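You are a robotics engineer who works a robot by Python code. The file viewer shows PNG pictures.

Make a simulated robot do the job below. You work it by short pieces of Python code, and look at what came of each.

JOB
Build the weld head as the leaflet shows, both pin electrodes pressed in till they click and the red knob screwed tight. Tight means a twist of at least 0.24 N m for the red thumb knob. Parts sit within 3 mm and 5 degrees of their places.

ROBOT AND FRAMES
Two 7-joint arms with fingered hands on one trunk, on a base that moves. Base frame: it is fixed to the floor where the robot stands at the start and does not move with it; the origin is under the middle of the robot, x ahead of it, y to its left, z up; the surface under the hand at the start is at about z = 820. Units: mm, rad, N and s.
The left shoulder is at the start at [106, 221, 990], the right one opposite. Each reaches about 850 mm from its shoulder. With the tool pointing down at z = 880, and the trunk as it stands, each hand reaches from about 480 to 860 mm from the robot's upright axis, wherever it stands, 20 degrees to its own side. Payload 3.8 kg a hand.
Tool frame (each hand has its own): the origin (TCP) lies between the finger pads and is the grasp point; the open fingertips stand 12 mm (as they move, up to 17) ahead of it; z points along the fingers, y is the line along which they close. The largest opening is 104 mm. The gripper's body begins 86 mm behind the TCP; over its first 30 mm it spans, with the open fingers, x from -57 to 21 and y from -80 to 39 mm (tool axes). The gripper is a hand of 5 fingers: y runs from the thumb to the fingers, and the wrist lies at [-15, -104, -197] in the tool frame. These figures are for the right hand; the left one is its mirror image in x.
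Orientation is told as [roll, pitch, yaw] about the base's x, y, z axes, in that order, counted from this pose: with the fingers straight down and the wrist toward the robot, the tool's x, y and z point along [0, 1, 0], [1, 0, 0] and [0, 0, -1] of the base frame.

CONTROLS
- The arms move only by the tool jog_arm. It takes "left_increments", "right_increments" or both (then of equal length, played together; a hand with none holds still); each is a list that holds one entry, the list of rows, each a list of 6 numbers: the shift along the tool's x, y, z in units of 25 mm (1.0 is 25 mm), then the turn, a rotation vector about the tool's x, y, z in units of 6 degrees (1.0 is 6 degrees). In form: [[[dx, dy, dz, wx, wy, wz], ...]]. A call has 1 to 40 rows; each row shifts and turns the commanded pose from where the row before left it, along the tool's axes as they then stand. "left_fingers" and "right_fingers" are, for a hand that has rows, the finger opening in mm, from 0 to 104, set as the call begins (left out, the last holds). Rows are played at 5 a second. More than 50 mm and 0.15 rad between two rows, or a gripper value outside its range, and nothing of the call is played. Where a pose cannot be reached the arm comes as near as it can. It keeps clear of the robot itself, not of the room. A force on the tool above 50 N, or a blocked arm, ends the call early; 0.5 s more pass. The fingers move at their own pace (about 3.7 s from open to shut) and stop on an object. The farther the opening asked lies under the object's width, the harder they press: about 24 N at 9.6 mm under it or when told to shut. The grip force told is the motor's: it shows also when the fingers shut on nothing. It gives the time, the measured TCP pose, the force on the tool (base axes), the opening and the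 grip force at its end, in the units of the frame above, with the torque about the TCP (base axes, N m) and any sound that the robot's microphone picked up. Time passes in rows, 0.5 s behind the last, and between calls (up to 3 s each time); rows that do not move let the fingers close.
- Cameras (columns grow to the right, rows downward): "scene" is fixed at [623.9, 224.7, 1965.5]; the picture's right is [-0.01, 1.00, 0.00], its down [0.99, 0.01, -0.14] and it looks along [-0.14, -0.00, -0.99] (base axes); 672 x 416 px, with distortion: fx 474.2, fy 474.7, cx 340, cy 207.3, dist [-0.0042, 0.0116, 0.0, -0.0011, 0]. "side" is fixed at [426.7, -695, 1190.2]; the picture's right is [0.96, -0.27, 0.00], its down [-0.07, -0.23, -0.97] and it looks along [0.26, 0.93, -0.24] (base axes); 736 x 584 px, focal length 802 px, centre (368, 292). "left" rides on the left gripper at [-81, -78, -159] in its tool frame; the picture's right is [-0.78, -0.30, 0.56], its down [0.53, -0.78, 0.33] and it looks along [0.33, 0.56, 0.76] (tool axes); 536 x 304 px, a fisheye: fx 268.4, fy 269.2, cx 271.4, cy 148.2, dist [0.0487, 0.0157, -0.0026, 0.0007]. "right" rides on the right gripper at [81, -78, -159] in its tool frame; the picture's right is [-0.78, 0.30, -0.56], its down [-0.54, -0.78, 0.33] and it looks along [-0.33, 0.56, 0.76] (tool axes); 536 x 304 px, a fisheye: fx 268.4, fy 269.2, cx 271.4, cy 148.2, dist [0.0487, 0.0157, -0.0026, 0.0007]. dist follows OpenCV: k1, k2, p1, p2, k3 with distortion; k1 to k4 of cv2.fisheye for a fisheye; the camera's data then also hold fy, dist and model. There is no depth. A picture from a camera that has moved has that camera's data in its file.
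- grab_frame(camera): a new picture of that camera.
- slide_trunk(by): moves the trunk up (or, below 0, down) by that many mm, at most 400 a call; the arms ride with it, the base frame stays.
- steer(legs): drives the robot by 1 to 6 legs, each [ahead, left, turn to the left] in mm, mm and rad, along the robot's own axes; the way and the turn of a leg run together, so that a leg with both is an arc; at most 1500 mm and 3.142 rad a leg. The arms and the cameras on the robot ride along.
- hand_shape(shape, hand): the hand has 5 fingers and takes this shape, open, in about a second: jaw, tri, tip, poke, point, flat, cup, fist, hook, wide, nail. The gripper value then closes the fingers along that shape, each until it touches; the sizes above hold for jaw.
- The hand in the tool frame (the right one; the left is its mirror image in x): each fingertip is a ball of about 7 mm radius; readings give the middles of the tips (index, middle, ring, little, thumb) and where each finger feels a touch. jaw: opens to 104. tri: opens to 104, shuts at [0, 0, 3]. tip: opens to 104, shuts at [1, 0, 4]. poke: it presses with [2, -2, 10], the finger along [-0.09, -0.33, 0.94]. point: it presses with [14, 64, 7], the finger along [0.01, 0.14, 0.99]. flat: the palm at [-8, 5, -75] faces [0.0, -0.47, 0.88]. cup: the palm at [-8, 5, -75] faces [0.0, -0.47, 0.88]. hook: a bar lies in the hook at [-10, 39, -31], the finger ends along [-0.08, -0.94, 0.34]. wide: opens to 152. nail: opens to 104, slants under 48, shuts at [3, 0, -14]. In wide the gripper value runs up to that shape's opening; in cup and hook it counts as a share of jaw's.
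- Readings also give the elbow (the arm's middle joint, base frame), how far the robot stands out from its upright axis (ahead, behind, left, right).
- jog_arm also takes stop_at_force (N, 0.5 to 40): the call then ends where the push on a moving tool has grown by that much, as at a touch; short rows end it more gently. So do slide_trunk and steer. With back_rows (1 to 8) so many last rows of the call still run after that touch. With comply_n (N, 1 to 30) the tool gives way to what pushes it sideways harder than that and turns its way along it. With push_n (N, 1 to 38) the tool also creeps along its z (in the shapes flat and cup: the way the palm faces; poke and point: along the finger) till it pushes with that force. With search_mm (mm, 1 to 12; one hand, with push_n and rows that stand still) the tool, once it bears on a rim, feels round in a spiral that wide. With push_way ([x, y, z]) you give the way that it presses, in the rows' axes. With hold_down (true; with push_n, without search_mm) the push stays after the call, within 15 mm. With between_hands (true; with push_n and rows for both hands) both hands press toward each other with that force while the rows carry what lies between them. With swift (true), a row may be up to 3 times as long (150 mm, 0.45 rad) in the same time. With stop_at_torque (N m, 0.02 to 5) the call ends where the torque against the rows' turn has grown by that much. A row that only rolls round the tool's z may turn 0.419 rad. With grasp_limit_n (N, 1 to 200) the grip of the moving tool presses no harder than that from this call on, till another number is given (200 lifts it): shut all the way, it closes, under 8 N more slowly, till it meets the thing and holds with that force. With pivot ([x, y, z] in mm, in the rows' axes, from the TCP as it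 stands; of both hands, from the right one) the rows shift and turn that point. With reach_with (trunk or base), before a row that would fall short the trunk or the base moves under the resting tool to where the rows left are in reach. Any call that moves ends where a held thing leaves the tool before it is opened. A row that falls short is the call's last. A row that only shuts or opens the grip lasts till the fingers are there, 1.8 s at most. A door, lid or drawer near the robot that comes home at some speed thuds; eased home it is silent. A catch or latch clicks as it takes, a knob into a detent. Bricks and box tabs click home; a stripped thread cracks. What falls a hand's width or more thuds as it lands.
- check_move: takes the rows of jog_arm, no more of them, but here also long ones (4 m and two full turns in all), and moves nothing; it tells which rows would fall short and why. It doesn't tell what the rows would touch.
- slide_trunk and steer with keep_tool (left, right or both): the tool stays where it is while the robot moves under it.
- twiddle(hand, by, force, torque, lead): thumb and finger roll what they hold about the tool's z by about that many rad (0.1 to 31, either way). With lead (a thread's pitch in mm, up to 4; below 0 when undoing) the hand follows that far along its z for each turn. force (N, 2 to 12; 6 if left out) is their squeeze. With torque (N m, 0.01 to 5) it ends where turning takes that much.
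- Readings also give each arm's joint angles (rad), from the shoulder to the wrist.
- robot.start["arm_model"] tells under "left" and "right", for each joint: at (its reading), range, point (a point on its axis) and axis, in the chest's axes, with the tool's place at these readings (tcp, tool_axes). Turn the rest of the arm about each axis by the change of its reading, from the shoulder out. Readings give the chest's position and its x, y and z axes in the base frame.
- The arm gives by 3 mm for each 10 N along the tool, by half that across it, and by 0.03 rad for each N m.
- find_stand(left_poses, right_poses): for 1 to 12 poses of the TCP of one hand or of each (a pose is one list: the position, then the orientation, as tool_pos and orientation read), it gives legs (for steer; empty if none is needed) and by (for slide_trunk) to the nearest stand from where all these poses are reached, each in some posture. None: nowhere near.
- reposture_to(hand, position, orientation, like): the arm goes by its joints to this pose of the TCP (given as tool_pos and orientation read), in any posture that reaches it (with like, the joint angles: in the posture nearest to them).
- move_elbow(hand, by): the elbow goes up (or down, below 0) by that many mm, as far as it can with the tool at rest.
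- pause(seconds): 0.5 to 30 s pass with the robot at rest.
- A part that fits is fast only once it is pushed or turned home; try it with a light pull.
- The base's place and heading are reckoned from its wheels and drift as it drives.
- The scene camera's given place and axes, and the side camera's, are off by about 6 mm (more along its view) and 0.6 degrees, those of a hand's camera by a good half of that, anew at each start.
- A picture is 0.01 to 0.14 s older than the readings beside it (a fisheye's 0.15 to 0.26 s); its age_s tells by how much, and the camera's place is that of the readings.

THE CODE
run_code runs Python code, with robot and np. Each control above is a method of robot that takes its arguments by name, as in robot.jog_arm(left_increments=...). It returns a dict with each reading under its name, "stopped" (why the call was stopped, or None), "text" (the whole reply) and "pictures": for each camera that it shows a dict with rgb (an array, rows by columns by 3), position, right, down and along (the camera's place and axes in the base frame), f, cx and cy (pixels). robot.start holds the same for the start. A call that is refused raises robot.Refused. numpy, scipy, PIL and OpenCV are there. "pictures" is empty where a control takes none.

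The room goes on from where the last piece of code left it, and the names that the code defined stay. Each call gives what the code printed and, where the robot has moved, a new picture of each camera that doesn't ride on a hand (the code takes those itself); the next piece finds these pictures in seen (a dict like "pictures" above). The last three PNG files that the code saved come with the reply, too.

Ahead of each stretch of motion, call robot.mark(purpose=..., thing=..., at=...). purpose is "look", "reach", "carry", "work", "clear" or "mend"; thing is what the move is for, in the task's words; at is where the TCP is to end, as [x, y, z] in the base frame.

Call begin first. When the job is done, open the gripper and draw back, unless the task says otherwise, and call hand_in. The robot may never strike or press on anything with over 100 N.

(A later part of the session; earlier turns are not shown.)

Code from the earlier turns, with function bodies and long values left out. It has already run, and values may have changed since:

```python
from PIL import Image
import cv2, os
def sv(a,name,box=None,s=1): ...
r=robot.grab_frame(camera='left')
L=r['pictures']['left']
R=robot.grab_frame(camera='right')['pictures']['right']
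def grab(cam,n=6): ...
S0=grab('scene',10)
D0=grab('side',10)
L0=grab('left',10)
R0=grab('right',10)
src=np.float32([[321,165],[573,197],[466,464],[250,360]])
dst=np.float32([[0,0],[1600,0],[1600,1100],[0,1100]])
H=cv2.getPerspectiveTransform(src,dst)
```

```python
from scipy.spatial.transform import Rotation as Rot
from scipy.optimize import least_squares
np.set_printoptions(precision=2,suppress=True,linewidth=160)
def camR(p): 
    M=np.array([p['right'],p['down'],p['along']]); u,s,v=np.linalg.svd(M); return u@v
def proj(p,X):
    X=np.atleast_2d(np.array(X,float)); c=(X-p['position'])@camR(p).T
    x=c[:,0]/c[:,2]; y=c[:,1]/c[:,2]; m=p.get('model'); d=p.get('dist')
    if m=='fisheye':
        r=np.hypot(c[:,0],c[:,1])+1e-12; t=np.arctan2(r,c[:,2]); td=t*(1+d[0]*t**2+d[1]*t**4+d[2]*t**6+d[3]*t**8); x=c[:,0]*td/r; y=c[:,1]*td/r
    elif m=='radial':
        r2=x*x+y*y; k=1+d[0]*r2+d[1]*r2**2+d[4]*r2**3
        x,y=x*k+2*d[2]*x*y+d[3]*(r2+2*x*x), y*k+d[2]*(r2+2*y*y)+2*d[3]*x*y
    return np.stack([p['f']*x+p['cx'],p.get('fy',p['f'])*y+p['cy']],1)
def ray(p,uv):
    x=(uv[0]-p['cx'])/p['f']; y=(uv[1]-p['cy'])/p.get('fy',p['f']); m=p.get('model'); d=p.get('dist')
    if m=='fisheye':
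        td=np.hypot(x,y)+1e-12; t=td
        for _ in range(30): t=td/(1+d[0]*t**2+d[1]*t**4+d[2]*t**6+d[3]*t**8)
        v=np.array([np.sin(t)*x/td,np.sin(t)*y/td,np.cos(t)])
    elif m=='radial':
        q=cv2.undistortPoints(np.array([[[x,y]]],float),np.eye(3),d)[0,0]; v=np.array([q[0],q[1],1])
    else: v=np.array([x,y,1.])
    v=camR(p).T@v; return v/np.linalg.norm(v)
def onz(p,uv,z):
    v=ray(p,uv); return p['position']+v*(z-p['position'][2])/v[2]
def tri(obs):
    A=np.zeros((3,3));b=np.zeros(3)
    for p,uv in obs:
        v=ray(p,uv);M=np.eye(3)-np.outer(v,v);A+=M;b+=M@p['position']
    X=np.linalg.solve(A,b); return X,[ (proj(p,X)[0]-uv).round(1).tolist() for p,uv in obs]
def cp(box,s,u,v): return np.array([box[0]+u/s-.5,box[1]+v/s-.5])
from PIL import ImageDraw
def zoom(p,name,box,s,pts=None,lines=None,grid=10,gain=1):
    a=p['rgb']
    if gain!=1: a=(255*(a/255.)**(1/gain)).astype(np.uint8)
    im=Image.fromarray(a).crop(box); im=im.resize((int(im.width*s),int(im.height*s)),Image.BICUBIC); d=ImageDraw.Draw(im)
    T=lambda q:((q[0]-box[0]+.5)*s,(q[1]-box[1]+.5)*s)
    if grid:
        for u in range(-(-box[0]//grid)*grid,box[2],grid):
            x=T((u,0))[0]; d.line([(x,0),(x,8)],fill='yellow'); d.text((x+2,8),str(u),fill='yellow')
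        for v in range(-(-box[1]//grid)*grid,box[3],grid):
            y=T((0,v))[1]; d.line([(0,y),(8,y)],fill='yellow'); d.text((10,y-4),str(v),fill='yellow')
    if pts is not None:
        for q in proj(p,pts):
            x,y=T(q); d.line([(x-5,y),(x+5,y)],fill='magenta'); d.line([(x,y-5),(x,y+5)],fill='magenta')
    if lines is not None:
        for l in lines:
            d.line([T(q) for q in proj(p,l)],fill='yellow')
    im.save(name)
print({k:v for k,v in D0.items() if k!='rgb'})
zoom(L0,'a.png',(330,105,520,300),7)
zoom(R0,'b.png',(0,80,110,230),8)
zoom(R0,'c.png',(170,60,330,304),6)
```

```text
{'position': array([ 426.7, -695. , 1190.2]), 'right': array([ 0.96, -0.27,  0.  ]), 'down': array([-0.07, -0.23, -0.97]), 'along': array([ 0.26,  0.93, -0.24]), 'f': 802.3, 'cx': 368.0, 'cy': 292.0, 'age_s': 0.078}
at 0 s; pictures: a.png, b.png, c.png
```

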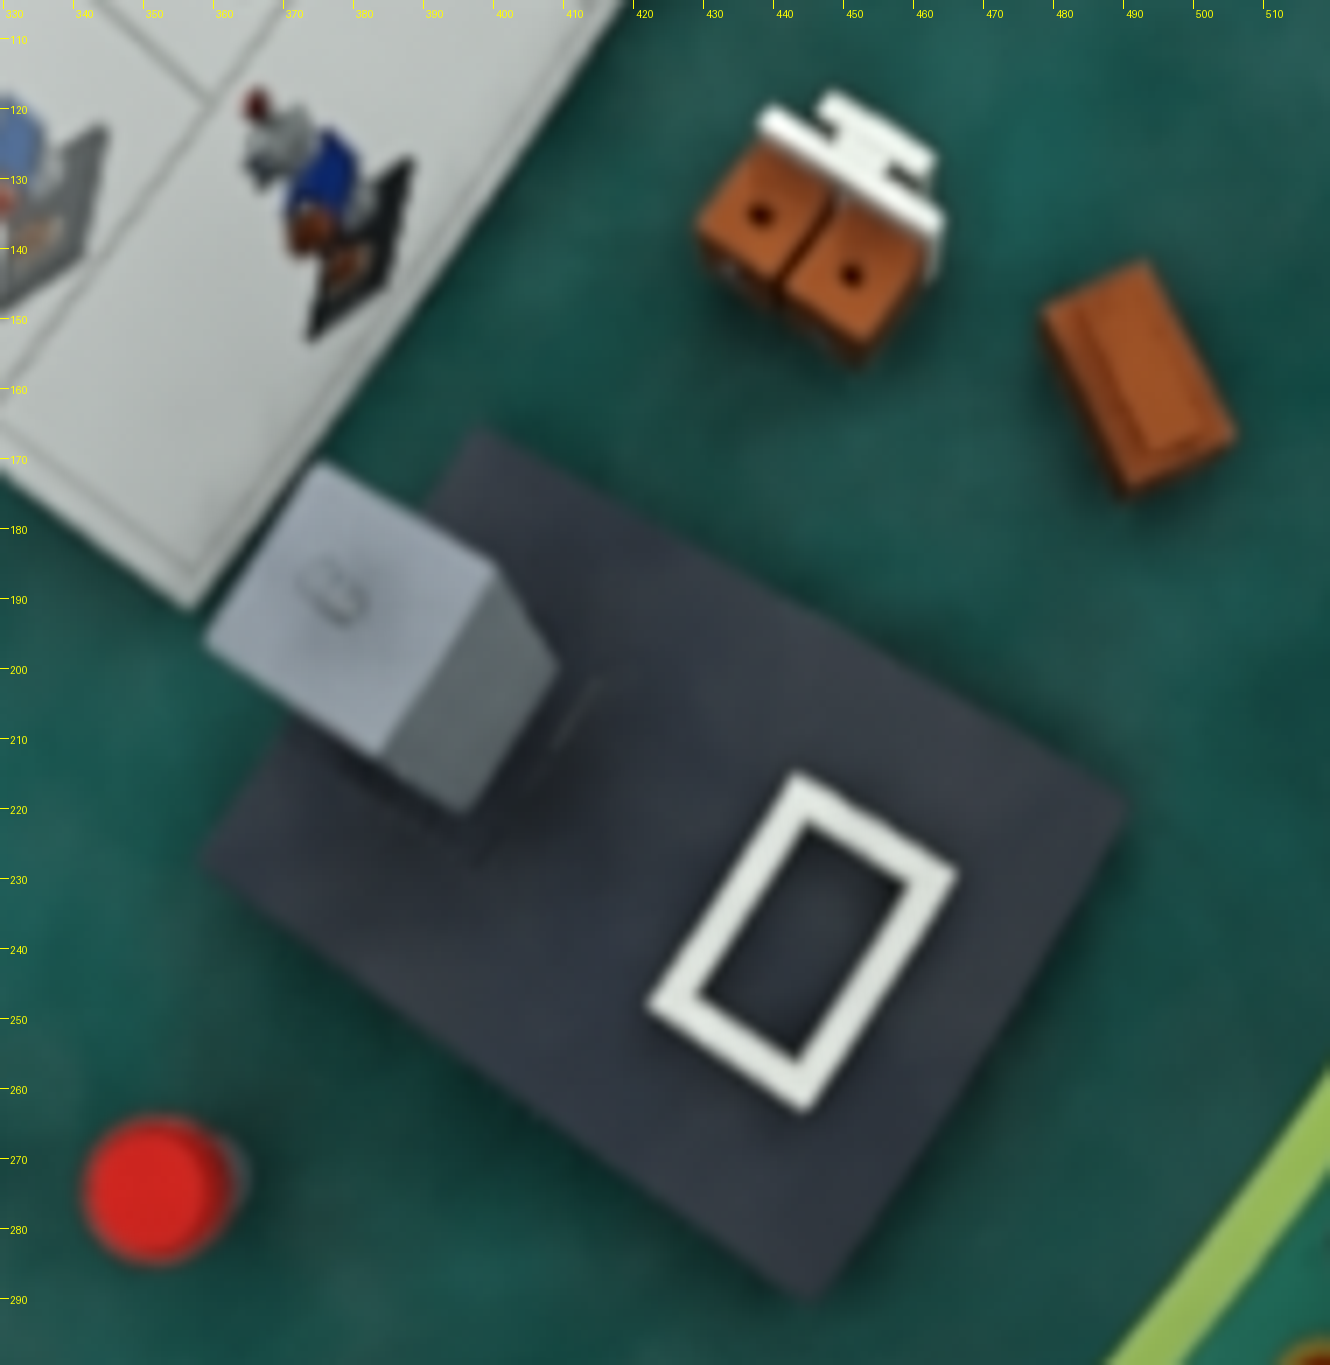

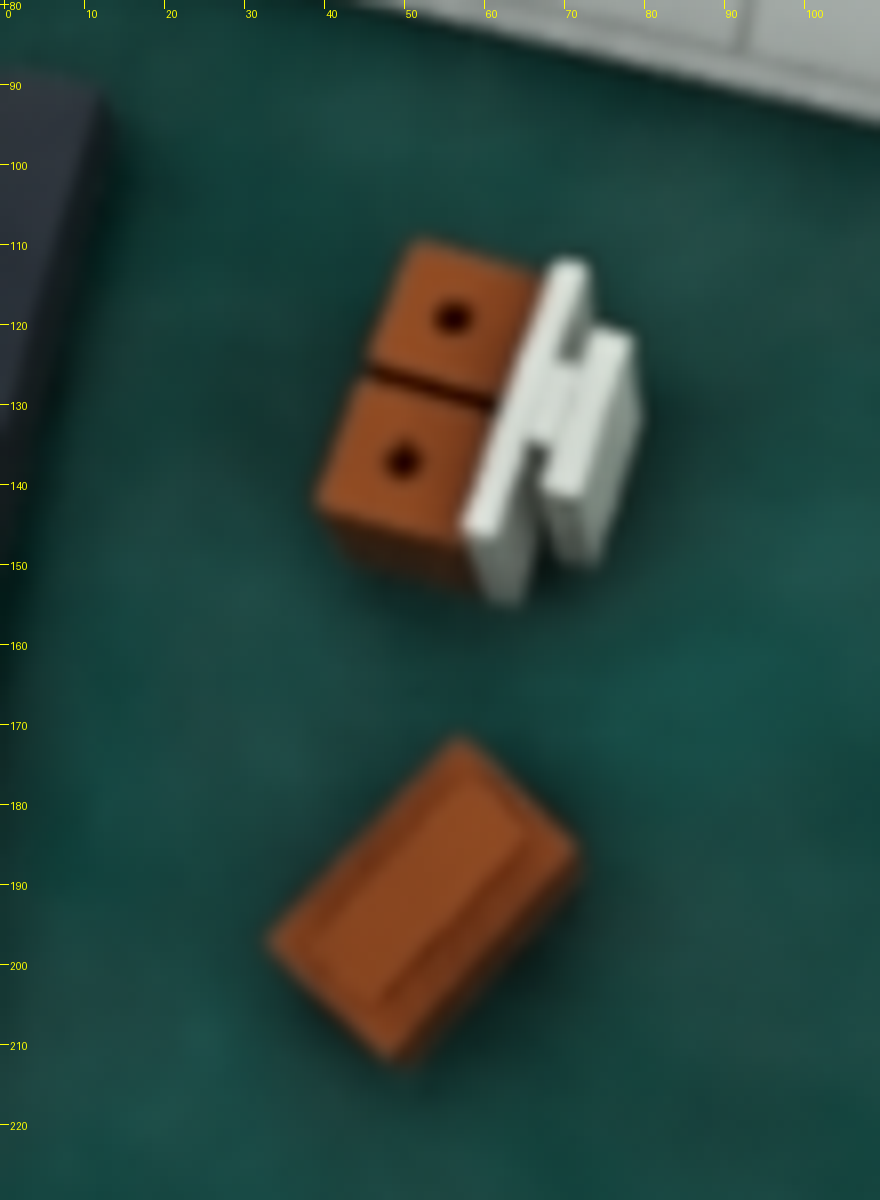

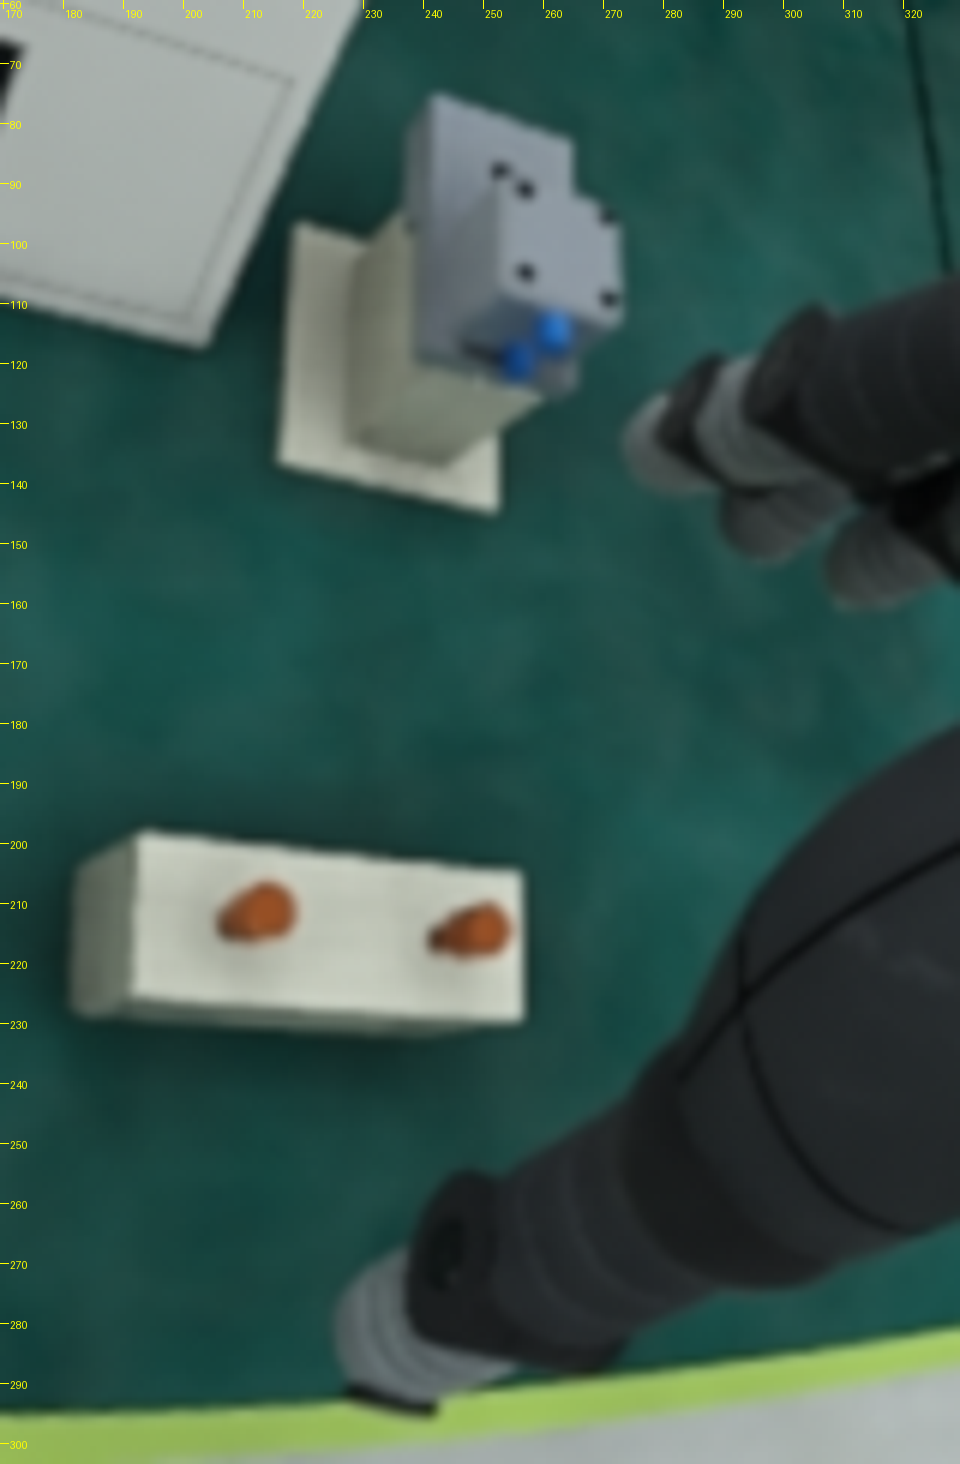

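```python
PIC={'S0':('scene',S0),'D0':('side',D0),'L0':('left',L0),'R0':('right',R0)}
P=dict(zt=820,bx=490,by=330,bth=.5,pf=130,pb=35,pw=60,hb=16,fu=80,fa=20,fb=31,fw=8,hf=22,cw=17,hc=180,hs=200,kw=24,hk=70,
 ax=460,ay=145,ath=-.2,al=24,aw=14,ah=22,
 hx=540,hy=200,hth=-1.25,hp=14,hcf=13,hcw=26,hch=30,htb=28,htw=16,hth_=36,hpb=18,hpw=26,
 cx=790,cy=-60,cth=.4,cu=45,cs=13,chs=120,chp=85,cpb=25,cpf=70,cpw=24,
 sx=760,sy=-50,sth=.4,sa=45,sb=40,sh=3,
 qx=560,qy=-90,qth=.4,qa=20,qb=55,qh=70,qp=30,qph=100,kx=440,ky=460,kh=65)
for c in ['scene','side','left','right']:
    for i in range(6): P[f'{c}{i}']=0.
def fr(x,y,th,u,v,z): return np.array([x+u*np.cos(th)-v*np.sin(th),y+u*np.sin(th)+v*np.cos(th),z])
def corr(name,p,P_=None):
    P_=P_ or P
    R=camR(p); d=np.array([P_[f'{name}{i}'] for i in range(6)]); q=dict(p)
    q['position']=p['position']+R.T@d[:3]; R2=Rot.from_rotvec(d[3:]*1e-3).as_matrix()@R
    q['right'],q['down'],q['along']=R2; return q
def C(k): return corr(*PIC[k])
OBS=[]
def ob(k,box,s,lst,w=1):
    for e,u,v in lst: OBS.append((k,compile(e,'e','eval'),e,cp(box,s,u,v),w))
def env(P):
    E=dict(P); E['np']=np; E['fr']=fr
    for n,k in [('B','b'),('A','a'),('H','h'),('Cy','c'),('St','s'),('Q','q'),('U','u')]:
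        if k+'x' in P: E[n]=(lambda k:lambda u,v,z:fr(P[k+'x'],P[k+'y'],P[k+'th'],u,v,P['zt']+z))(k)
    return E
ob('S0',(280,130),8,[('B(-fu-fa,-fb,hf)',579,341),('B(-fu-fa,fb,hf)',775,237),('B(-fu+fa,fb,hf)',850,372),('B(-fu+fa,-fb,hf)',652,474),
('B(-fu-fa+fw,-fb+fw,hf)',617,349),('B(-fu-fa+fw,fb-fw,hf)',762,273),('B(-fu+fa-fw,fb-fw,hf)',811,360),('B(-fu+fa-fw,-fb+fw,hf)',664,437),
('B(-cw,-cw,hc)',826,531),('B(-cw,cw,hc)',959,461),('B(cw,cw,hc)',1033,598),('B(cw,-cw,hc)',900,670),
('A(-al,-aw,ah)',190,500),('A(-al,aw,ah)',292,520),('A(al,aw,ah)',258,688),('A(al,-aw,ah)',155,666),
('H(0,-hp,hch)',378,796),('H(0,hp,hch)',409,889),('H(-hcf,-hcw,hch)',406,740),('H(-hcf,hcw,hch)',468,914),('H(htb,-htw,hth_)',257,825),('H(htb,htw,hth_)',297,936),('H(hpb,-hpw,hth_)',287,775),('H(hpb,hpw,hth_)',348,960)])
ob('S0',(280,130),8,[('B(-pf,-pw,hb)',435,320),('B(-pf,pw,hb)',835,112),('B(pb,pw,hb)',1140,665),('B(pb,-pw,hb)',735,885)],.5)
ob('D0',(70,210),5,[('B(-cw,cw,hc)',510,175),('B(-cw,-cw,hc)',594,194),('B(cw,-cw,hc)',723,175),('B(-kw,kw,hk)',487,568),('B(-kw,-kw,hk)',603,612),('B(kw,-kw,hk)',785,570),
('B(-cw,cw,hb)',541,775),('B(-cw,-cw,hb)',620,810),('B(cw,-cw,hb)',750,777),('B(-pf,-pw,hb)',247,1010),('B(pb,-pw,hb)',938,812),('B(-pf,-pw,0)',250,1073),('B(pb,-pw,0)',940,872),
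('B(-fu-fa,-fb,hf)',283,900),('B(-fu+fa,-fb,hf)',452,855),('B(-fu+fa,fb,hf)',322,788),('B(0,0,hs)',612,77),
('A(-al,-aw,ah)',521,1097),('A(al,-aw,ah)',760,1092),('A(-al,-aw,0)',525,1184),('A(al,-aw,0)',760,1178),('A(al,aw,ah)',768,1032),
('H(htb,-htw,hth_)',958,925),('H(htb,htw,hth_)',1080,898),('H(htb,-htw,0)',962,1092),('H(htb,htw,0)',1086,1060),('H(-hcf,-hcw,hch)',820,915),('H(hpb,hpw,hth_)',1097,874)])
ob('L0',(330,105),7,[('B(cw,-cw,hc)',318,458),('B(-cw,-cw,hc)',497,567),('B(-cw,cw,hc)',380,757),('B(cw,cw,hc)',201,643),
('B(-fu+fa,-fb,hf)',794,769),('B(-fu-fa,-fb,hf)',960,873),('B(-fu-fa,fb,hf)',806,1115),('B(-fu+fa,fb,hf)',644,1005),
('B(-fu+fa-fw,-fb+fw,hf)',808,822),('B(-fu-fa+fw,-fb+fw,hf)',908,884),('B(-fu-fa+fw,fb-fw,hf)',797,1061),('B(-fu+fa-fw,fb-fw,hf)',696,995),
('H(0,hp,hch)',761,214),('H(0,-hp,hch)',852,274),('A(al,aw,ah)',1040,312),('A(al,-aw,ah)',1145,258),('A(-al,-aw,ah)',1238,437),('A(-al,aw,ah)',1130,492),('np.array([kx,ky,zt+kh])',147,1191)])
ob('L0',(330,105),7,[('B(pb,-pw,hb)',478,424),('B(-pf,-pw,hb)',1132,800),('B(-pf,pw,hb)',812,1305),('B(pb,pw,hb)',196,862)],.5)
ob('D0',(70,210),5,[('np.array([kx,ky,zt+kh])',366,548)],.5)
ob('R0',(0,80),8,[('H(0,hp,hch)',453,318),('H(0,-hp,hch)',403,461),('H(-hcf,hcw,hch)',416,236),('H(-hcf,-hcw,hch)',313,505),('A(al,aw,ah)',459,735),('A(al,-aw,ah)',580,848),('A(-al,-aw,ah)',392,1060),('A(-al,aw,ah)',265,940),('B(pb,-pw,hb)',100,92),('H(htb,htw,hth_)',634,336),('H(htb,-htw,hth_)',578,497),('H(hpb,hpw,hth_)',590,263),('H(hpb,-hpw,hth_)',494,537)])
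ob('R0',(170,60),6,[('Cy(-cu+cs,cs,chs)',525,189),('Cy(-cu+cs,-cs,chs)',608,215),('Cy(-cu-cs,-cs,chs)',609,299),('Cy(-cu-cs,cs,chs)',525,272),('Cy(0,0,chp)',501,170),('Cy(cpb,cpw,chp)',435,92),('Cy(cpb,-cpw,chp)',572,139),
('St(sa,sb,sh)',296,222),('St(-sa,sb,sh)',277,463),('St(-sa,-sb,sh)',499,513),('Q(qa,qb,qh)',140,830),('Q(qa,-qb,qh)',523,872),('Q(-qa,-qb,qh)',523,1022),('Q(-qa,qb,qh)',133,995),('Q(0,qp,qph)',270,909),('Q(0,-qp,qph)',488,928)])
ob('S0',(165,210),8,[('Cy(-cu-cs,cs,chs)',366,893),('Cy(-cu-cs,-cs,chs)',267,934),('Cy(-cu+cs,-cs,chs)',303,1034),('Cy(-cu+cs,cs,chs)',402,993),('Cy(0,0,chp)',432,1109),('Cy(cpb,-cpw,chp)',370,1225),('Cy(cpb,cpw,chp)',550,1148),
('St(-sa,sb,sh)',525,752),('St(sa,sb,sh)',634,1045),('St(-sa,-sb,sh)',270,860),('Q(-qa,qb,qh)',447,117),('Q(qa,qb,qh)',494,245),('Q(qa,-qb,qh)',133,397),('Q(0,qp,qph)',364,208)])
ob('D0',(260,360),4,[('Cy(-cu-cs,cs,chs)',971,95),('Cy(-cu+cs,cs,chs)',1052,69),('Cy(-cu+cs,-cs,chs)',1146,102),('Cy(-cu-cs,-cs,chs)',1066,129),('Cy(0,0,chp)',1184,197),('Cy(-cpf,cpw,chp)',900,240),('Cy(-cpf,-cpw,chp)',1070,305),('Cy(cpb,-cpw,chp)',1322,207),
('St(-sa,sb,sh)',816,503),('St(-sa,-sb,sh)',1071,638),('St(sa,-sb,sh)',1316,516),('Q(-qa,qb,qh)',69,423),('Q(-qa,-qb,qh)',382,625),('Q(qa,-qb,qh)',540,558),('Q(-qa,qb,0)',77,655),('Q(-qa,-qb,0)',382,882),('Q(qa,-qb,0)',536,810),('Q(0,qp,qph)',210,320),('Q(0,-qp,qph)',383,418),('Q(0,qp,qh)',211,436),('Q(0,-qp,qh)',382,542)])
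PRI={}
for c in ['scene','side']:
    for i,s in enumerate([4,4,7,8,8,8]): PRI[f'{c}{i}']=(0,s)
for c in ['left','right']:
    for i,s in enumerate([2,2,3,4,4,4]): PRI[f'{c}{i}']=(0,s)
PRI['zt']=(820,5)
def fit(free=None,verbose=True,sel=None):
    keys=free or list(P); x0=np.array([P[k] for k in keys],float)
    O=[o for o in OBS if sel is None or sel(o)]
    def res(x):
        Q=dict(P); Q.update(zip(keys,x)); E=env(Q); out=np.zeros((len(O),2))
        for k in set(o[0] for o in O):
            idx=[i for i,o in enumerate(O) if o[0]==k]; c=corr(*PIC[k],Q)
            out[idx]=(proj(c,[eval(O[i][1],E) for i in idx])-np.array([O[i][3] for i in idx]))*np.array([[O[i][4]] for i in idx])/.35
        return np.r_[out.ravel(),[(Q[k]-m)/s for k,(m,s) in PRI.items()],(x-x0)*1e-3]
    s=least_squares(res,x0,x_scale='jac'); P.update(zip(keys,s.x)); sd=np.sqrt(np.diag(np.linalg.inv(s.jac.T@s.jac)))
    r=s.fun[:2*len(O)].reshape(-1,2)*.35
    if verbose:
        print('rms',np.sqrt((r**2).mean()))
        print(', '.join(f'{k}={v:.3f}±{e:.3f}' if k.endswith('th') else f'{k}={v:.1f}±{e:.1f}' for k,v,e in zip(keys,s.x,sd)))
        for o,e in zip(O,r):
            if np.abs(e).max()>.9: print('out',o[0],o[2],e)
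fit()
```

```text
rms 0.302291144625171
zt=820.9±2.6, bx=482.0±1.7, by=334.9±1.7, bth=0.494±0.003, pf=149.8±0.8, pb=43.3±0.5, pw=69.5±0.5, hb=18.6±0.3, fu=98.6±0.5, fa=23.2±0.2, fb=33.3±0.2, fw=8.7±0.2, hf=26.0±0.4, cw=19.7±0.1, hc=181.5±0.9, hs=206.4±1.1, kw=27.6±0.3, hk=76.7±0.5, ax=468.0±1.6, ay=142.0±1.5, ath=-0.167±0.006, al=25.2±0.2, aw=15.6±0.2, ah=19.6±0.3, hx=542.2±1.7, hy=194.9±1.6, hth=-1.233±0.006, hp=14.5±0.3, hcf=12.9±0.4, hcw=27.4±0.3, hch=29.1±0.5, htb=36.0±0.4, htw=16.1±0.2, hth_=39.6±0.4, hpb=23.6±0.4, hpw=27.5±0.3, cx=797.6±2.3, cy=-40.9±1.9, cth=0.405±0.004, cu=48.3±0.5, cs=14.1±0.1, chs=110.5±0.6, chp=73.9±0.5, cpb=21.0±0.5, cpf=71.9±0.6, cpw=25.5±0.2, sx=763.1±2.2, sy=-55.6±2.0, sth=0.406±0.005, sa=45.1±0.3, sb=40.0±0.3, sh=2.3±0.4, qx=562.7±1.7, qy=-97.3±1.9, qth=0.408±0.003, qa=20.2±0.2, qb=54.9±0.3, qh=56.5±0.4, qp=29.8±0.2, qph=83.6±0.5, kx=412.3±1.9, ky=453.7±2.3, kh=54.0±1.3, scene0=1.4±2.6, scene1=4.6±2.4, scene2=2.2±3.7, scene3=1.5±2.1, scene4=4.0±2.3, scene5=1.1±2.4, side0=-3.4±2.4, side1=-5.3±2.1, side2=-0.2±4.0, side3=4.1±1.1, side4=0.3±2.3, side5=5.6±1.1, left0=-0.5±1.6, left1=2.3±1.5, left2=-0.9±1.9, left3=-5.0±2.4, left4=-5.0±2.3, left5=2.8±2.1, right0=1.7±1.5, right1=0.5±1.5, right2=5.2±1.7, right3=-2.6±2.5, right4=-3.5±2.3, right5=3.0±2.2
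out D0 B(-cw,-cw,hb) [0.52 1.08]
out D0 B(-pf,-pw,hb) [-0.17 -1.12]
out D0 B(pb,-pw,hb) [-0.27 -1.08]
out D0 B(-pf,-pw,0) [0.38 1.49]
out D0 Cy(-cpf,cpw,chp) [ 0.17 -0.93]
at 0 s; pictures: none, as the robot has not moved
```

```python
P.update(ux=620,uy=670,uth=2.9,ub=30,uf=80,uw=31,uh=65,us=20.5,ur=48,ut=65,utw=17)
ob('S0',(490,250),14,[('U(ub,uw,uh)',460,195),('U(ub,-uw,uh)',815,290),('U(-uf,-uw,uh)',685,927),('U(-uf,uw,uh)',323,825),('U(us,us,uh)',505,263),('U(us,-us,uh)',749,325),('U(-us,-us,uh)',697,578),('U(-us,us,uh)',447,510),('U(-ur,0,uh)',535,700),('U(-ut,utw,uh)',413,771),('U(-ut,-utw,uh)',617,827)])
ob('S0',(490,250),14,[('U(ub,uw,0)',328,205),('U(-uf,uw,0)',197,790)],.5)
ob('D0',(70,210),5,[('U(ub,uw,uh)',947,361),('U(ub,-uw,uh)',963,324),('U(ub,uw,0)',953,530)])
fit()
BASE=np.array([[0,1,0],[1,0,0],[0,0,-1.]]).T
def ori2R(o): return Rot.from_euler('xyz',o).as_matrix()@BASE
def R2ori(R): return Rot.from_matrix(R@BASE.T).as_euler('xyz')
st=robot.start
def tips(st,h): return np.array(st[h+'_tool_pos'])+np.array(st[h+'_fingertips'])@ori2R(st[h+'_orientation']).T
def balls(p,X,r=7):
    out=[]
    for x in X:
        v=x-p['position']; v/=np.linalg.norm(v); a=np.cross(v,[0.3,0.5,.8]); a/=np.linalg.norm(a); b=np.cross(v,a)
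        out.append([x+r*(a*np.cos(t)+b*np.sin(t)) for t in np.linspace(0,6.283,25)])
    return out
c=C('L0'); zoom(c,'a.png',(180,90,340,304),5,lines=balls(c,tips(st,'left')),gain=1.5)
c=C('R0'); zoom(c,'b.png',(200,90,360,304),5,lines=balls(c,tips(st,'right')),gain=1.5)
c=C('D0'); zoom(c,'c.png',(100,50,370,240),5,lines=balls(c,tips(st,'right'))+balls(c,tips(st,'left')),gain=1.5)
```

```text
rms 0.3095464743028305
zt=821.8±2.6, bx=481.7±1.7, by=334.8±1.7, bth=0.495±0.003, pf=149.4±0.8, pb=43.4±0.5, pw=69.3±0.5, hb=19.2±0.3, fu=98.4±0.5, fa=23.1±0.2, fb=33.2±0.2, fw=8.6±0.2, hf=26.5±0.4, cw=19.6±0.1, hc=181.8±0.9, hs=206.8±1.1, kw=27.5±0.3, hk=77.3±0.5, ax=467.8±1.6, ay=142.2±1.5, ath=-0.167±0.006, al=25.2±0.2, aw=15.6±0.2, ah=19.7±0.3, hx=541.9±1.7, hy=194.9±1.6, hth=-1.232±0.006, hp=14.5±0.3, hcf=12.9±0.4, hcw=27.3±0.3, hch=29.5±0.5, htb=35.8±0.4, htw=16.1±0.2, hth_=39.9±0.4, hpb=23.5±0.4, hpw=27.4±0.3, cx=796.7±2.3, cy=-40.7±1.9, cth=0.406±0.004, cu=48.2±0.5, cs=14.1±0.1, chs=110.2±0.6, chp=73.7±0.5, cpb=21.0±0.5, cpf=71.8±0.6, cpw=25.5±0.2, sx=762.3±2.2, sy=-55.3±2.0, sth=0.407±0.005, sa=45.0±0.3, sb=39.9±0.3, sh=2.3±0.4, qx=562.3±1.7, qy=-97.2±1.9, qth=0.407±0.003, qa=20.1±0.2, qb=54.9±0.3, qh=56.0±0.4, qp=29.8±0.2, qph=83.0±0.5, kx=412.1±1.9, ky=452.9±2.3, kh=55.2±1.2, scene0=3.0±2.5, scene1=3.6±2.4, scene2=3.6±3.7, scene3=2.1±2.1, scene4=5.5±2.2, scene5=0.5±2.4, side0=-3.5±2.4, side1=-2.6±2.1, side2=1.1±4.0, side3=0.1±0.8, side4=0.8±2.3, side5=5.9±1.1, left0=-0.6±1.6, left1=2.2±1.5, left2=-1.0±1.9, left3=-4.9±2.4, left4=-5.0±2.3, left5=3.1±2.1, right0=2.4±1.5, right1=0.3±1.5, right2=4.9±1.7, right3=-1.8±2.5, right4=-2.1±2.2, right5=2.1±2.2, ux=640.0±2.3, uy=655.6±3.0, uth=2.892±0.005, ub=28.7±0.6, uf=74.4±0.7, uw=29.6±0.4, uh=57.5±0.7, us=20.4±0.3, ur=46.2±0.9,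 ut=62.3±0.7, utw=16.7±0.6
out D0 B(-cw,-cw,hb) [0.48 1.18]
out D0 B(-pf,-pw,hb) [-0.19 -1.47]
out D0 B(pb,-pw,hb) [-0.24 -1.01]
out D0 B(-pf,-pw,0) [0.39 1.71]
out D0 B(pb,-pw,0) [-0.22  0.97]
out D0 Cy(-cpf,cpw,chp) [ 0.12 -0.92]
out D0 U(ub,uw,0) [-0.42 -1.13]
at 0 s; pictures: a.png, b.png, c.png
```

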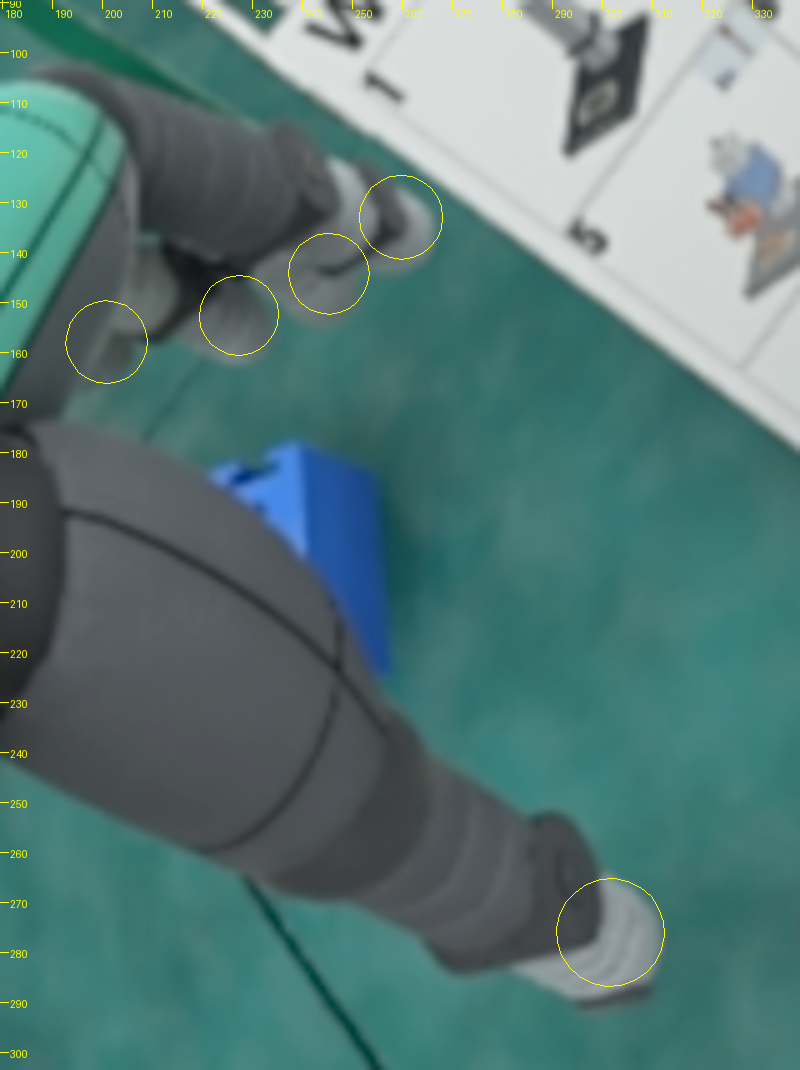

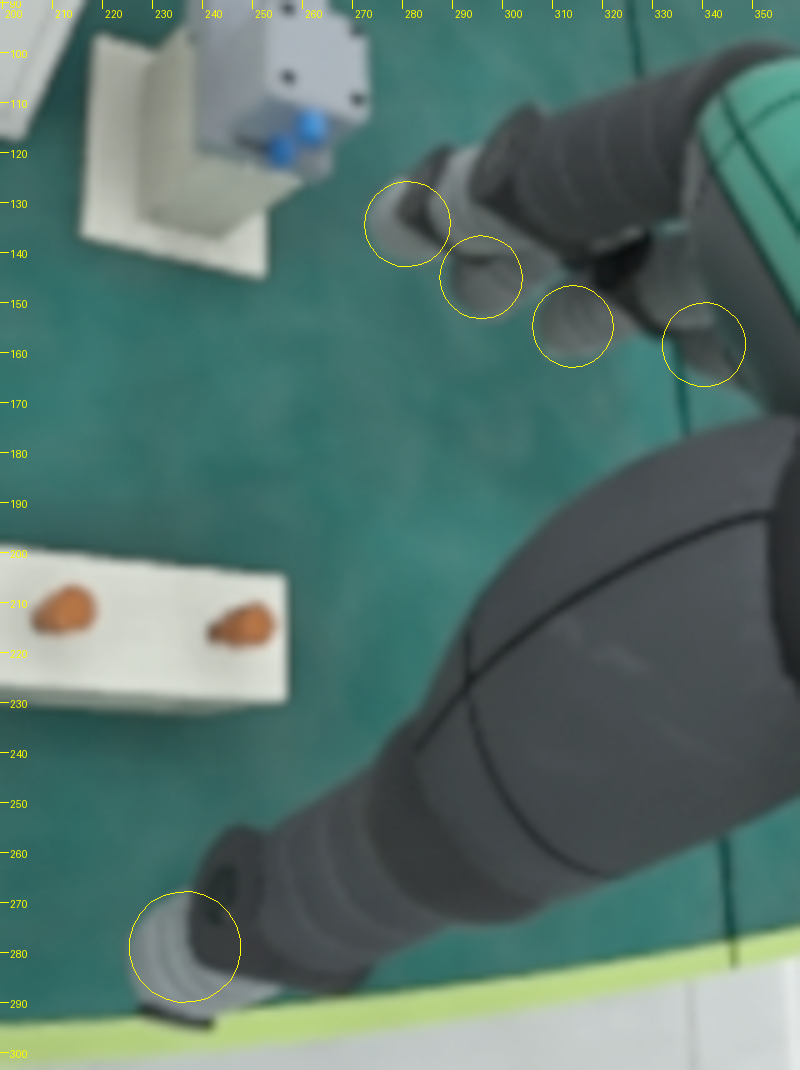

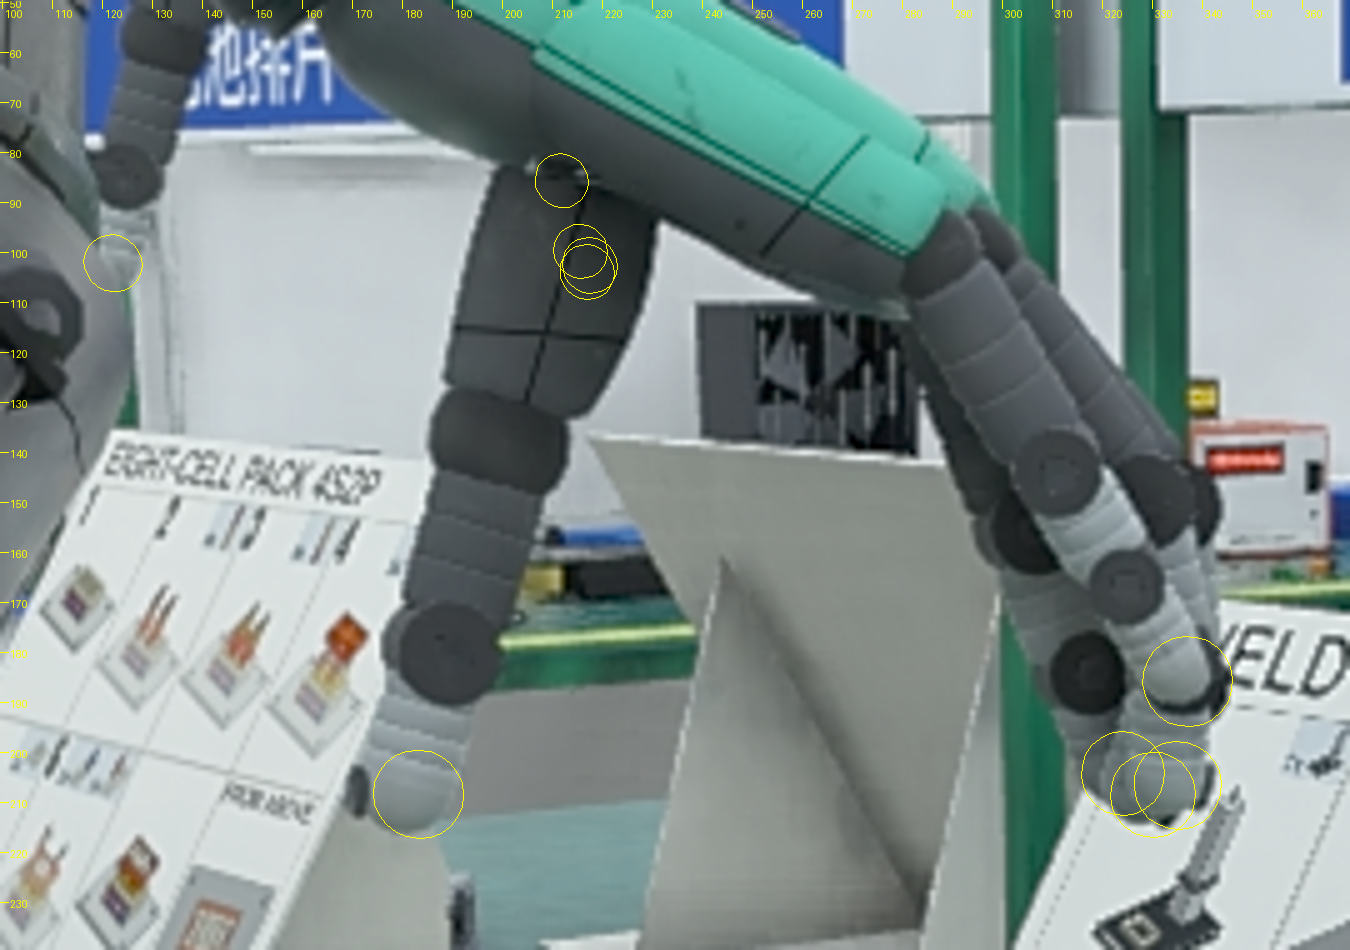

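```python
P['hb0']=3.
for i,o in enumerate(OBS):
    if o[2] in ('B(-pf,-pw,0)','B(pb,-pw,0)'):
        e=o[2].replace(',0)',',hb0)'); OBS[i]=(o[0],compile(e,'e','eval'),e,o[3],o[4])
ob('L0',(180,90),5,[('U(-uf,uw,uh)',300,442),('U(-uf,uw,0)',376,472),('U(ub,uw,0)',394,675)],.7)
PRI['zt']=(820,2)
fit()
E=env(P)
def Rz(yaw): return ori2R([0,0,yaw])
def rows_to(p0,R0_,wps):
    rows=[];p=np.array(p0,float);R=R0_
    for q,Rq in wps:
        rows.append(list(R.T@(np.array(q)-p)/25)+list(Rot.from_matrix(R.T@Rq).as_rotvec()/np.radians(6))); p=np.array(q,float);R=Rq
    return [[float(x) for x in r] for r in rows]
ST=dict(robot.start)
def chk(h,wps):
    rows=rows_to(ST[h+'_tool_pos'],ori2R(ST[h+'_orientation']),[(q,Rz(y) if np.isscalar(y) else y) for q,y in wps])
    r=robot.check_move(**{h+'_increments':[rows]}); print(h,r['text']); return r
B=E['B'];A=E['A'];H=E['H'];U=E['U'];Cy=E['Cy'];Q=E['Q']
r=chk('right',[(A(0,0,100),1.404),(A(0,0,18),1.404),(A(0,0,90),1.404),(B(-98,0,90),.495),(B(-98,0,38),.495),(B(-98,0,120),.495),(H(0,0,100),.339),(H(0,0,22),.339),(H(0,0,180),.339),(B(-98,0,180),2.066),(B(-98,0,110),2.066),(B(-98,0,180),2.066),(Q(0,30,180),1.2),(Q(0,30,80),1.2),(B(-98,0,220),2.066),(Cy(-48,0,200),1.977),(Cy(-48,0,95),1.977),(B(-48,0,280),2.066),(B(-48,0,210),2.066)])
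print(r.keys())
r=chk('left',[(U(-25,0,130),1.321),(U(-25,0,40),1.321),(U(-25,0,260),.3),(B(-25,0,260),-1.076),(B(-25,0,115),-1.076),(B(-25,0,260),-1.076),([412,453,950],0),([412,453,870],0),(B(0,0,280),0),(B(0,0,240),0)])
```

```text
rms 0.27593212990108695
zt=820.6±1.7, bx=481.4±1.6, by=334.9±1.6, bth=0.493±0.003, pf=150.1±0.7, pb=42.8±0.4, pw=70.2±0.4, hb=20.5±0.3, fu=98.5±0.4, fa=23.1±0.2, fb=33.2±0.2, fw=8.6±0.2, hf=27.7±0.4, cw=19.7±0.1, hc=183.1±0.8, hs=208.1±0.9, kw=27.6±0.2, hk=78.5±0.5, ax=467.5±1.6, ay=142.5±1.5, ath=-0.168±0.006, al=25.2±0.2, aw=15.5±0.2, ah=20.4±0.3, hx=541.7±1.6, hy=195.1±1.6, hth=-1.230±0.006, hp=14.5±0.3, hcf=13.0±0.4, hcw=27.3±0.3, hch=30.2±0.5, htb=35.6±0.4, htw=16.1±0.2, hth_=40.4±0.3, hpb=23.4±0.4, hpw=27.5±0.3, cx=797.0±2.0, cy=-40.7±1.9, cth=0.406±0.004, cu=48.1±0.5, cs=14.1±0.1, chs=110.1±0.5, chp=73.6±0.5, cpb=21.0±0.5, cpf=71.9±0.6, cpw=25.5±0.2, sx=762.4±2.0, sy=-55.4±1.9, sth=0.406±0.005, sa=45.0±0.3, sb=40.0±0.2, sh=2.2±0.4, qx=562.3±1.6, qy=-97.2±1.8, qth=0.406±0.003, qa=20.2±0.1, qb=55.1±0.3, qh=56.1±0.3, qp=30.0±0.2, qph=83.1±0.4, kx=411.7±1.9, ky=453.5±2.1, kh=56.6±1.2, scene0=2.2±2.5, scene1=4.1±2.4, scene2=2.8±3.4, scene3=1.4±2.0, scene4=4.5±2.2, scene5=1.3±2.3, side0=-2.7±2.3, side1=-1.1±1.5, side2=-0.2±3.5, side3=-1.0±0.8, side4=1.6±2.3, side5=3.9±1.2, left0=-0.4±1.6, left1=2.1±1.5, left2=-2.3±1.7, left3=-4.9±2.1, left4=-3.2±1.8, left5=1.9±2.0, right0=1.5±1.5, right1=-0.1±1.5, right2=4.9±1.5, right3=-0.5±2.5, right4=-2.7±2.2, right5=2.6±2.2, ux=639.6±2.2, uy=656.5±2.6, uth=2.891±0.005, ub=28.7±0.6, uf=74.5±0.7, uw=29.5±0.4, uh=58.9±0.7, us=20.5±0.3, ur=46.3±0.9, ut=62.3±0.7, utw=16.7±0.6, hb0=3.2±0.4
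out D0 B(-cw,-cw,hb) [0.56 1.05]
out D0 B(-pf,-pw,hb) [-0.25 -1.34]
out D0 B(pb,-pw,hb) [-0.2  -0.95]
right right hand would fall short: row 1, 2, 3, 10, 11, 12, 13, 14, 15, 16, 17, 18, 19 (row 1: joint 7 at its end (1 is at the shoulder); short by 15.0 mm and 0.087 rad; no clear posture reaches the last pose from here; it does with the base 71.0 mm ahead and 71.0 to the left; it does with the tool turned by [0.506, -0.157, 0.0] rad about the base axes; with reach_with the robot looks for a place from which the rows are in reach)
right fingertips at the last pose, as now bent (base frame): [[407.0, 361.0, 1028.0], [421.0, 370.0, 1027.0], [436.0, 378.0, 1031.0], [451.0, 383.0, 1050.0], [468.0, 261.0, 1029.0]]
dict_keys(['stopped', 'text', 'right hand would fall short', 'right fingertips at the last pose, as now bent (base frame)', 'pictures'])
left left hand would fall short: row 1, 3, 4 (row 1: the arm is stretched; short by 12.0 mm and 0.035 rad; another posture of the arm reaches the last pose; with reach_with the robot looks for a place from which the rows are in reach)
left fingertips at the last pose, as now bent (base frame): [[537.0, 328.0, 1058.0], [538.0, 345.0, 1057.0], [539.0, 362.0, 1061.0], [536.0, 377.0, 1080.0], [420.0, 334.0, 1059.0]]
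at 0 s; pictures: scene, side
```

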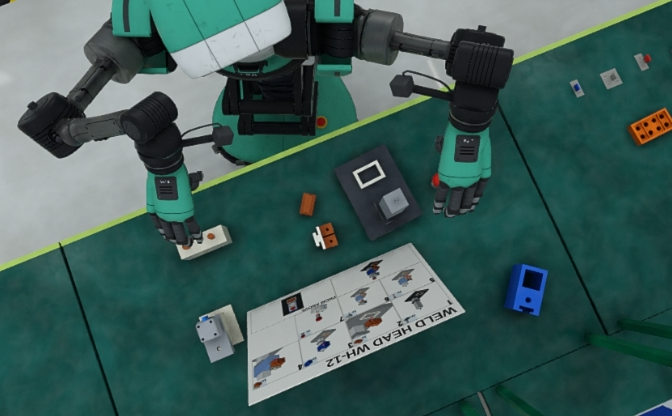

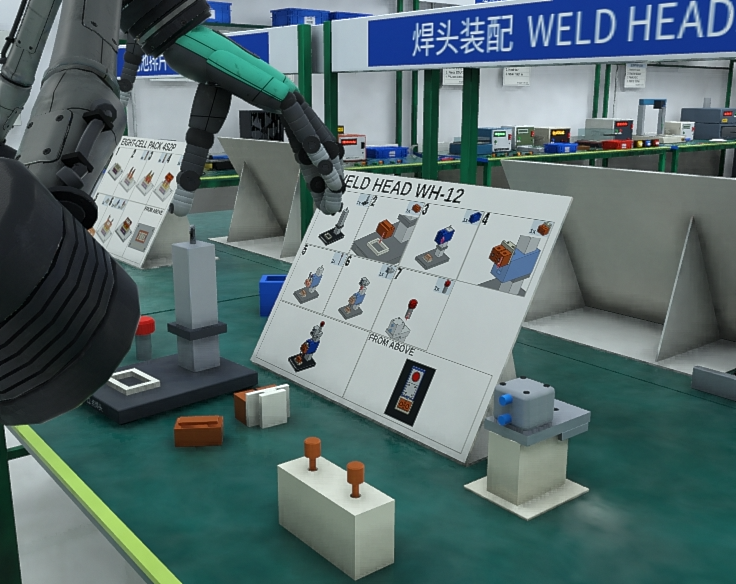

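```python
AM=robot.start['arm_model']
def rod(a,t):
    K=np.array([[0,-a[2],a[1]],[a[2],0,-a[0]],[-a[1],a[0],0]]); return np.eye(3)+np.sin(t)*K+(1-np.cos(t))*K@K
AMn={h:dict(at=np.array(m['at']),rng=np.array(m['range']),pt=np.array(m['point']),ax=np.array(m['axis'])/np.linalg.norm(m['axis'],axis=1)[:,None],tcp=np.array(m['tcp']),R=np.array(m['tool_axes']).T) for h,m in AM.items()}
CH0=(np.array(ST['chest position']),np.array(ST['chest axes']).T)
def fk(h,q,ch):
    m=AMn[h]; R=ch[1].copy(); t=ch[0].copy(); pts=[];axs=[]
    for i in range(7):
        pts.append(t+R@m['pt'][i]); axs.append(R@m['ax'][i])
        Ri=rod(m['ax'][i],q[i]-m['at'][i]); t=t+R@(m['pt'][i]-Ri@m['pt'][i]); R=R@Ri
    return t+R@m['tcp'],R@m['R'],np.array(pts),np.array(axs)
def ik(h,p,R,ch,q0,it=60,center=0.05):
    m=AMn[h]; q=np.array(q0,float); lo,hi=m['rng'].T
    for k in range(it):
        t,Rt,pts,axs=fk(h,q,ch); M=R@Rt.T
        w=np.array([M[2,1]-M[1,2],M[0,2]-M[2,0],M[1,0]-M[0,1]])/2; s=np.linalg.norm(w); ang=np.arctan2(s,(np.trace(M)-1)/2); w=w/(s+1e-12)*ang
        e=np.r_[(p-t)/300,w]; J=np.r_[np.cross(axs,t-pts).T/300,axs.T]
        Ji=J.T@np.linalg.inv(J@J.T+1e-3*np.eye(6)); g=np.exp(-(q-lo)/.25)-np.exp(-(hi-q)/.25)
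        dq=Ji@e+((np.eye(7)-Ji@J)@g*center*6 if k<it-8 else 0); n=np.abs(dq).max()
        q=np.clip(q+dq*min(1,.4/(n+1e-9)),lo,hi)
    return q,np.linalg.norm(e)
rs=np.random.RandomState(0)
def marg(h,q): lo,hi=AMn[h]['rng'].T; return np.minimum(q-lo,hi-q).min()
def sols(h,p,R,ch,n=25):
    lo,hi=AMn[h]['rng'].T; out=[]
    for _ in range(n):
        q,e=ik(h,np.array(p,float),R,ch,rs.uniform(lo,hi))
        if e<2e-3 and all(np.abs(q-o).max()>.6 for o in out): out.append(q)
    return sorted(out,key=lambda q:-marg(h,q))
for h in ['left','right']:
    t,R,pts,_=fk(h,ST[h+'_joint angles'],CH0); print(t,ST[h+'_tool_pos'],pts[3])
def show(h,name,p,y,ch=CH0,k=3):
    S=sols(h,p,Rz(y) if np.isscalar(y) else y,ch); print(h,name,np.round(p),y if np.isscalar(y) else '')
    for q in S[:k]: print('    ',q,'m %.2f'%marg(h,q),'elb',fk(h,q,ch)[2][3].round())
for n,p,y in [('anv',A(0,0,18),1.404),('anvP',B(-98,0,38),.495),('hold',H(0,0,22),.339),('holdP',B(-98,0,120),2.066),('holdPup',B(-98,0,180),2.066),('pin',Q(0,30,80),.5),('pinP',B(-98,0,220),2.066),('pinP',B(-98,0,220),1.5),('cyl',Cy(-48,0,95),1.977),('cylP',B(-48,0,290),2.066)]: show('right',n,p,y)
for n,p,y in [('anv',A(0,0,18),-.167),('anvP',B(-98,0,38),-1.076),('blue',U(-25,0,40),1.321),('blueP',B(-25,0,260),-1.076),('blueP',B(-25,0,115),-1.076),('knob',[412,453,870],0),('knobP',B(0,0,250),0)]: show('left',n,p,y)
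```

```text
[ 463.71  387.98 1181.94] [465.1, 388.2, 1181.1] [ 211.91  475.06 1093.55]
[ 513.45  -39.89 1104.05] [512.6, -40.6, 1103.6] [ 362.54 -312.86 1101.81]
right anv [468. 143. 839.] 1.404
     [ 1.6   0.22 -1.12  1.75  1.31 -1.34  0.  ] m 0.62 elb [ 387. -258.  911.]
     [ 2.92 -0.13 -2.46  1.75 -2.68 -0.44 -1.19] m 0.05 elb [ 281. -165. 1220.]
     [ 1.24 -0.05 -0.76  1.75 -2.21  1.69  2.97] m 0.03 elb [ 348. -187.  825.]
right anvP [395. 289. 859.] 0.495
     [ 2.24 -0.33 -1.58  1.5  -1.9   1.35 -1.73] m 0.07 elb [ 360.  -99. 1075.]
     [ 1.78 -0.38 -1.31  1.5   0.79 -1.68  1.21] m 0.02 elb [366. -85. 963.]
right hold [542. 195. 843.] 0.339
     [ 1.8  -0.08 -1.32  1.45  0.84 -1.53  1.09] m 0.32 elb [ 395. -170.  964.]
right holdP [395. 289. 941.] 2.066
     [ 2.32 -0.3  -1.58  1.02 -0.72  1.19  2.34] m 0.10 elb [ 355. -106. 1097.]
     [ 2.18 -0.31 -1.39  1.02  2.15 -1.28 -0.71] m 0.09 elb [ 365. -104. 1065.]
right holdPup [ 395.  289. 1001.] 2.066
     [ 2.39 -0.36 -1.47  0.86 -0.73  1.34  2.35] m 0.05 elb [ 341.  -92. 1112.]
     [ 2.3  -0.37 -1.34  0.86  2.23 -1.39 -0.74] m 0.03 elb [ 347.  -89. 1095.]
right pin [550. -70. 901.] 0.5
     [ 1.95  0.82 -1.28  2.   -1.83  1.34 -2.45] m 0.51 elb [ 326. -416. 1005.]
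     [ 1.69  0.74 -0.99  2.    1.18 -1.52  0.64] m 0.49 elb [ 337. -399.  953.]
     [-0.58  2.34  1.18  2.    1.58 -0.97  0.75] m 0.23 elb [ 292. -412. 1115.]
right pinP [ 395.  289. 1041.] 2.066
right pinP [ 395.  289. 1041.] 1.5
     [ 2.39 -0.25 -1.3   1.11  1.95 -1.25 -0.02] m 0.15 elb [ 348. -121. 1124.]
     [ 2.77 -0.24 -1.76  1.11 -0.51  1.    2.89] m 0.11 elb [ 294. -125. 1195.]
right cyl [753. -60. 916.] 1.977
right cylP [ 439.  312. 1111.] 2.066
left anv [468. 143. 839.] -0.167
     [ 1.7   1.14 -1.17  2.45 -2.05  1.47 -2.04] m 0.06 elb [252. 476. 969.]
     [ 2.07  1.18 -1.55  2.45  1.15 -1.35  1.16] m 0.06 elb [ 245.  480. 1012.]
     [ 1.24  0.98 -0.71  2.45  0.96 -1.69  0.97] m 0.06 elb [260. 453. 895.]
left anvP [395. 289. 859.] -1.076
     [ 1.97  1.83 -1.39  2.3  -1.06  1.22  2.51] m 0.21 elb [ 60. 511. 993.]
     [ 1.29  1.94 -0.82  2.3  -0.88  1.04  2.38] m 0.21 elb [  50.  501. 1057.]
     [-0.44  1.28  1.11  2.3  -1.18  1.38  2.59] m 0.21 elb [ 75. 509. 940.]
left blue [664. 650. 861.] 1.321
     [ 1.91  0.36  1.08  0.46 -1.46 -1.23  0.58] m 0.42 elb [ 372.  348. 1003.]
     [ 1.79  0.47  0.46  0.46 -0.8  -1.36  0.64] m 0.42 elb [362. 366. 984.]
     [ 1.85  0.75 -0.81  0.46  0.39 -1.41  0.89] m 0.42 elb [336. 405. 995.]
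left blueP [ 459.  323. 1081.] -1.076
     [ 0.39  2.07  0.41  1.61 -0.55  1.49  2.38] m 0.49 elb [ 127.  471. 1142.]
     [-0.22  1.85  1.25  1.61  2.29 -1.67 -0.54] m 0.34 elb [ 173.  494. 1076.]
     [ 2.4   1.29 -1.27  1.61 -0.97  1.77  2.68] m 0.24 elb [ 198.  494. 1048.]
left blueP [459. 323. 936.] -1.076
     [ 0.65  1.96 -0.11  1.94 -0.67  1.18  2.28] m 0.58 elb [ 103.  493. 1102.]
     [ 0.72  1.66 -0.01  1.94  2.19 -1.37 -0.67] m 0.57 elb [ 125.  512. 1026.]
     [ 1.6   1.57 -0.83  1.94  2.12 -1.44 -0.62] m 0.56 elb [ 135.  513. 1002.]
left knob [412 453 870] 0
     [ 1.67  2.14 -1.15  2.23  1.71 -1.01  0.15] m 0.28 elb [ -20.  482. 1035.]
     [-0.34  1.03  1.22  2.23  1.38 -1.53  0.14] m 0.28 elb [ 34. 485. 885.]
     [ 2.56 -0.34  1.76  2.23 -1.45 -1.42 -1.91] m 0.07 elb [ 339.  152. 1156.]
left knobP [ 481.  335. 1071.] 0
     [-0.03  1.82  1.13  1.91  1.72 -1.62  0.56] m 0.39 elb [ 155.  498. 1075.]
     [ 0.42  1.93  0.6   1.91 -1.29  1.46 -2.62] m 0.38 elb [ 123.  488. 1110.]
     [-0.25  1.8   1.38  1.91 -1.46  1.67 -2.58] m 0.34 elb [ 165.  499. 1065.]
at 0 s; pictures: none, as the robot has not moved
```

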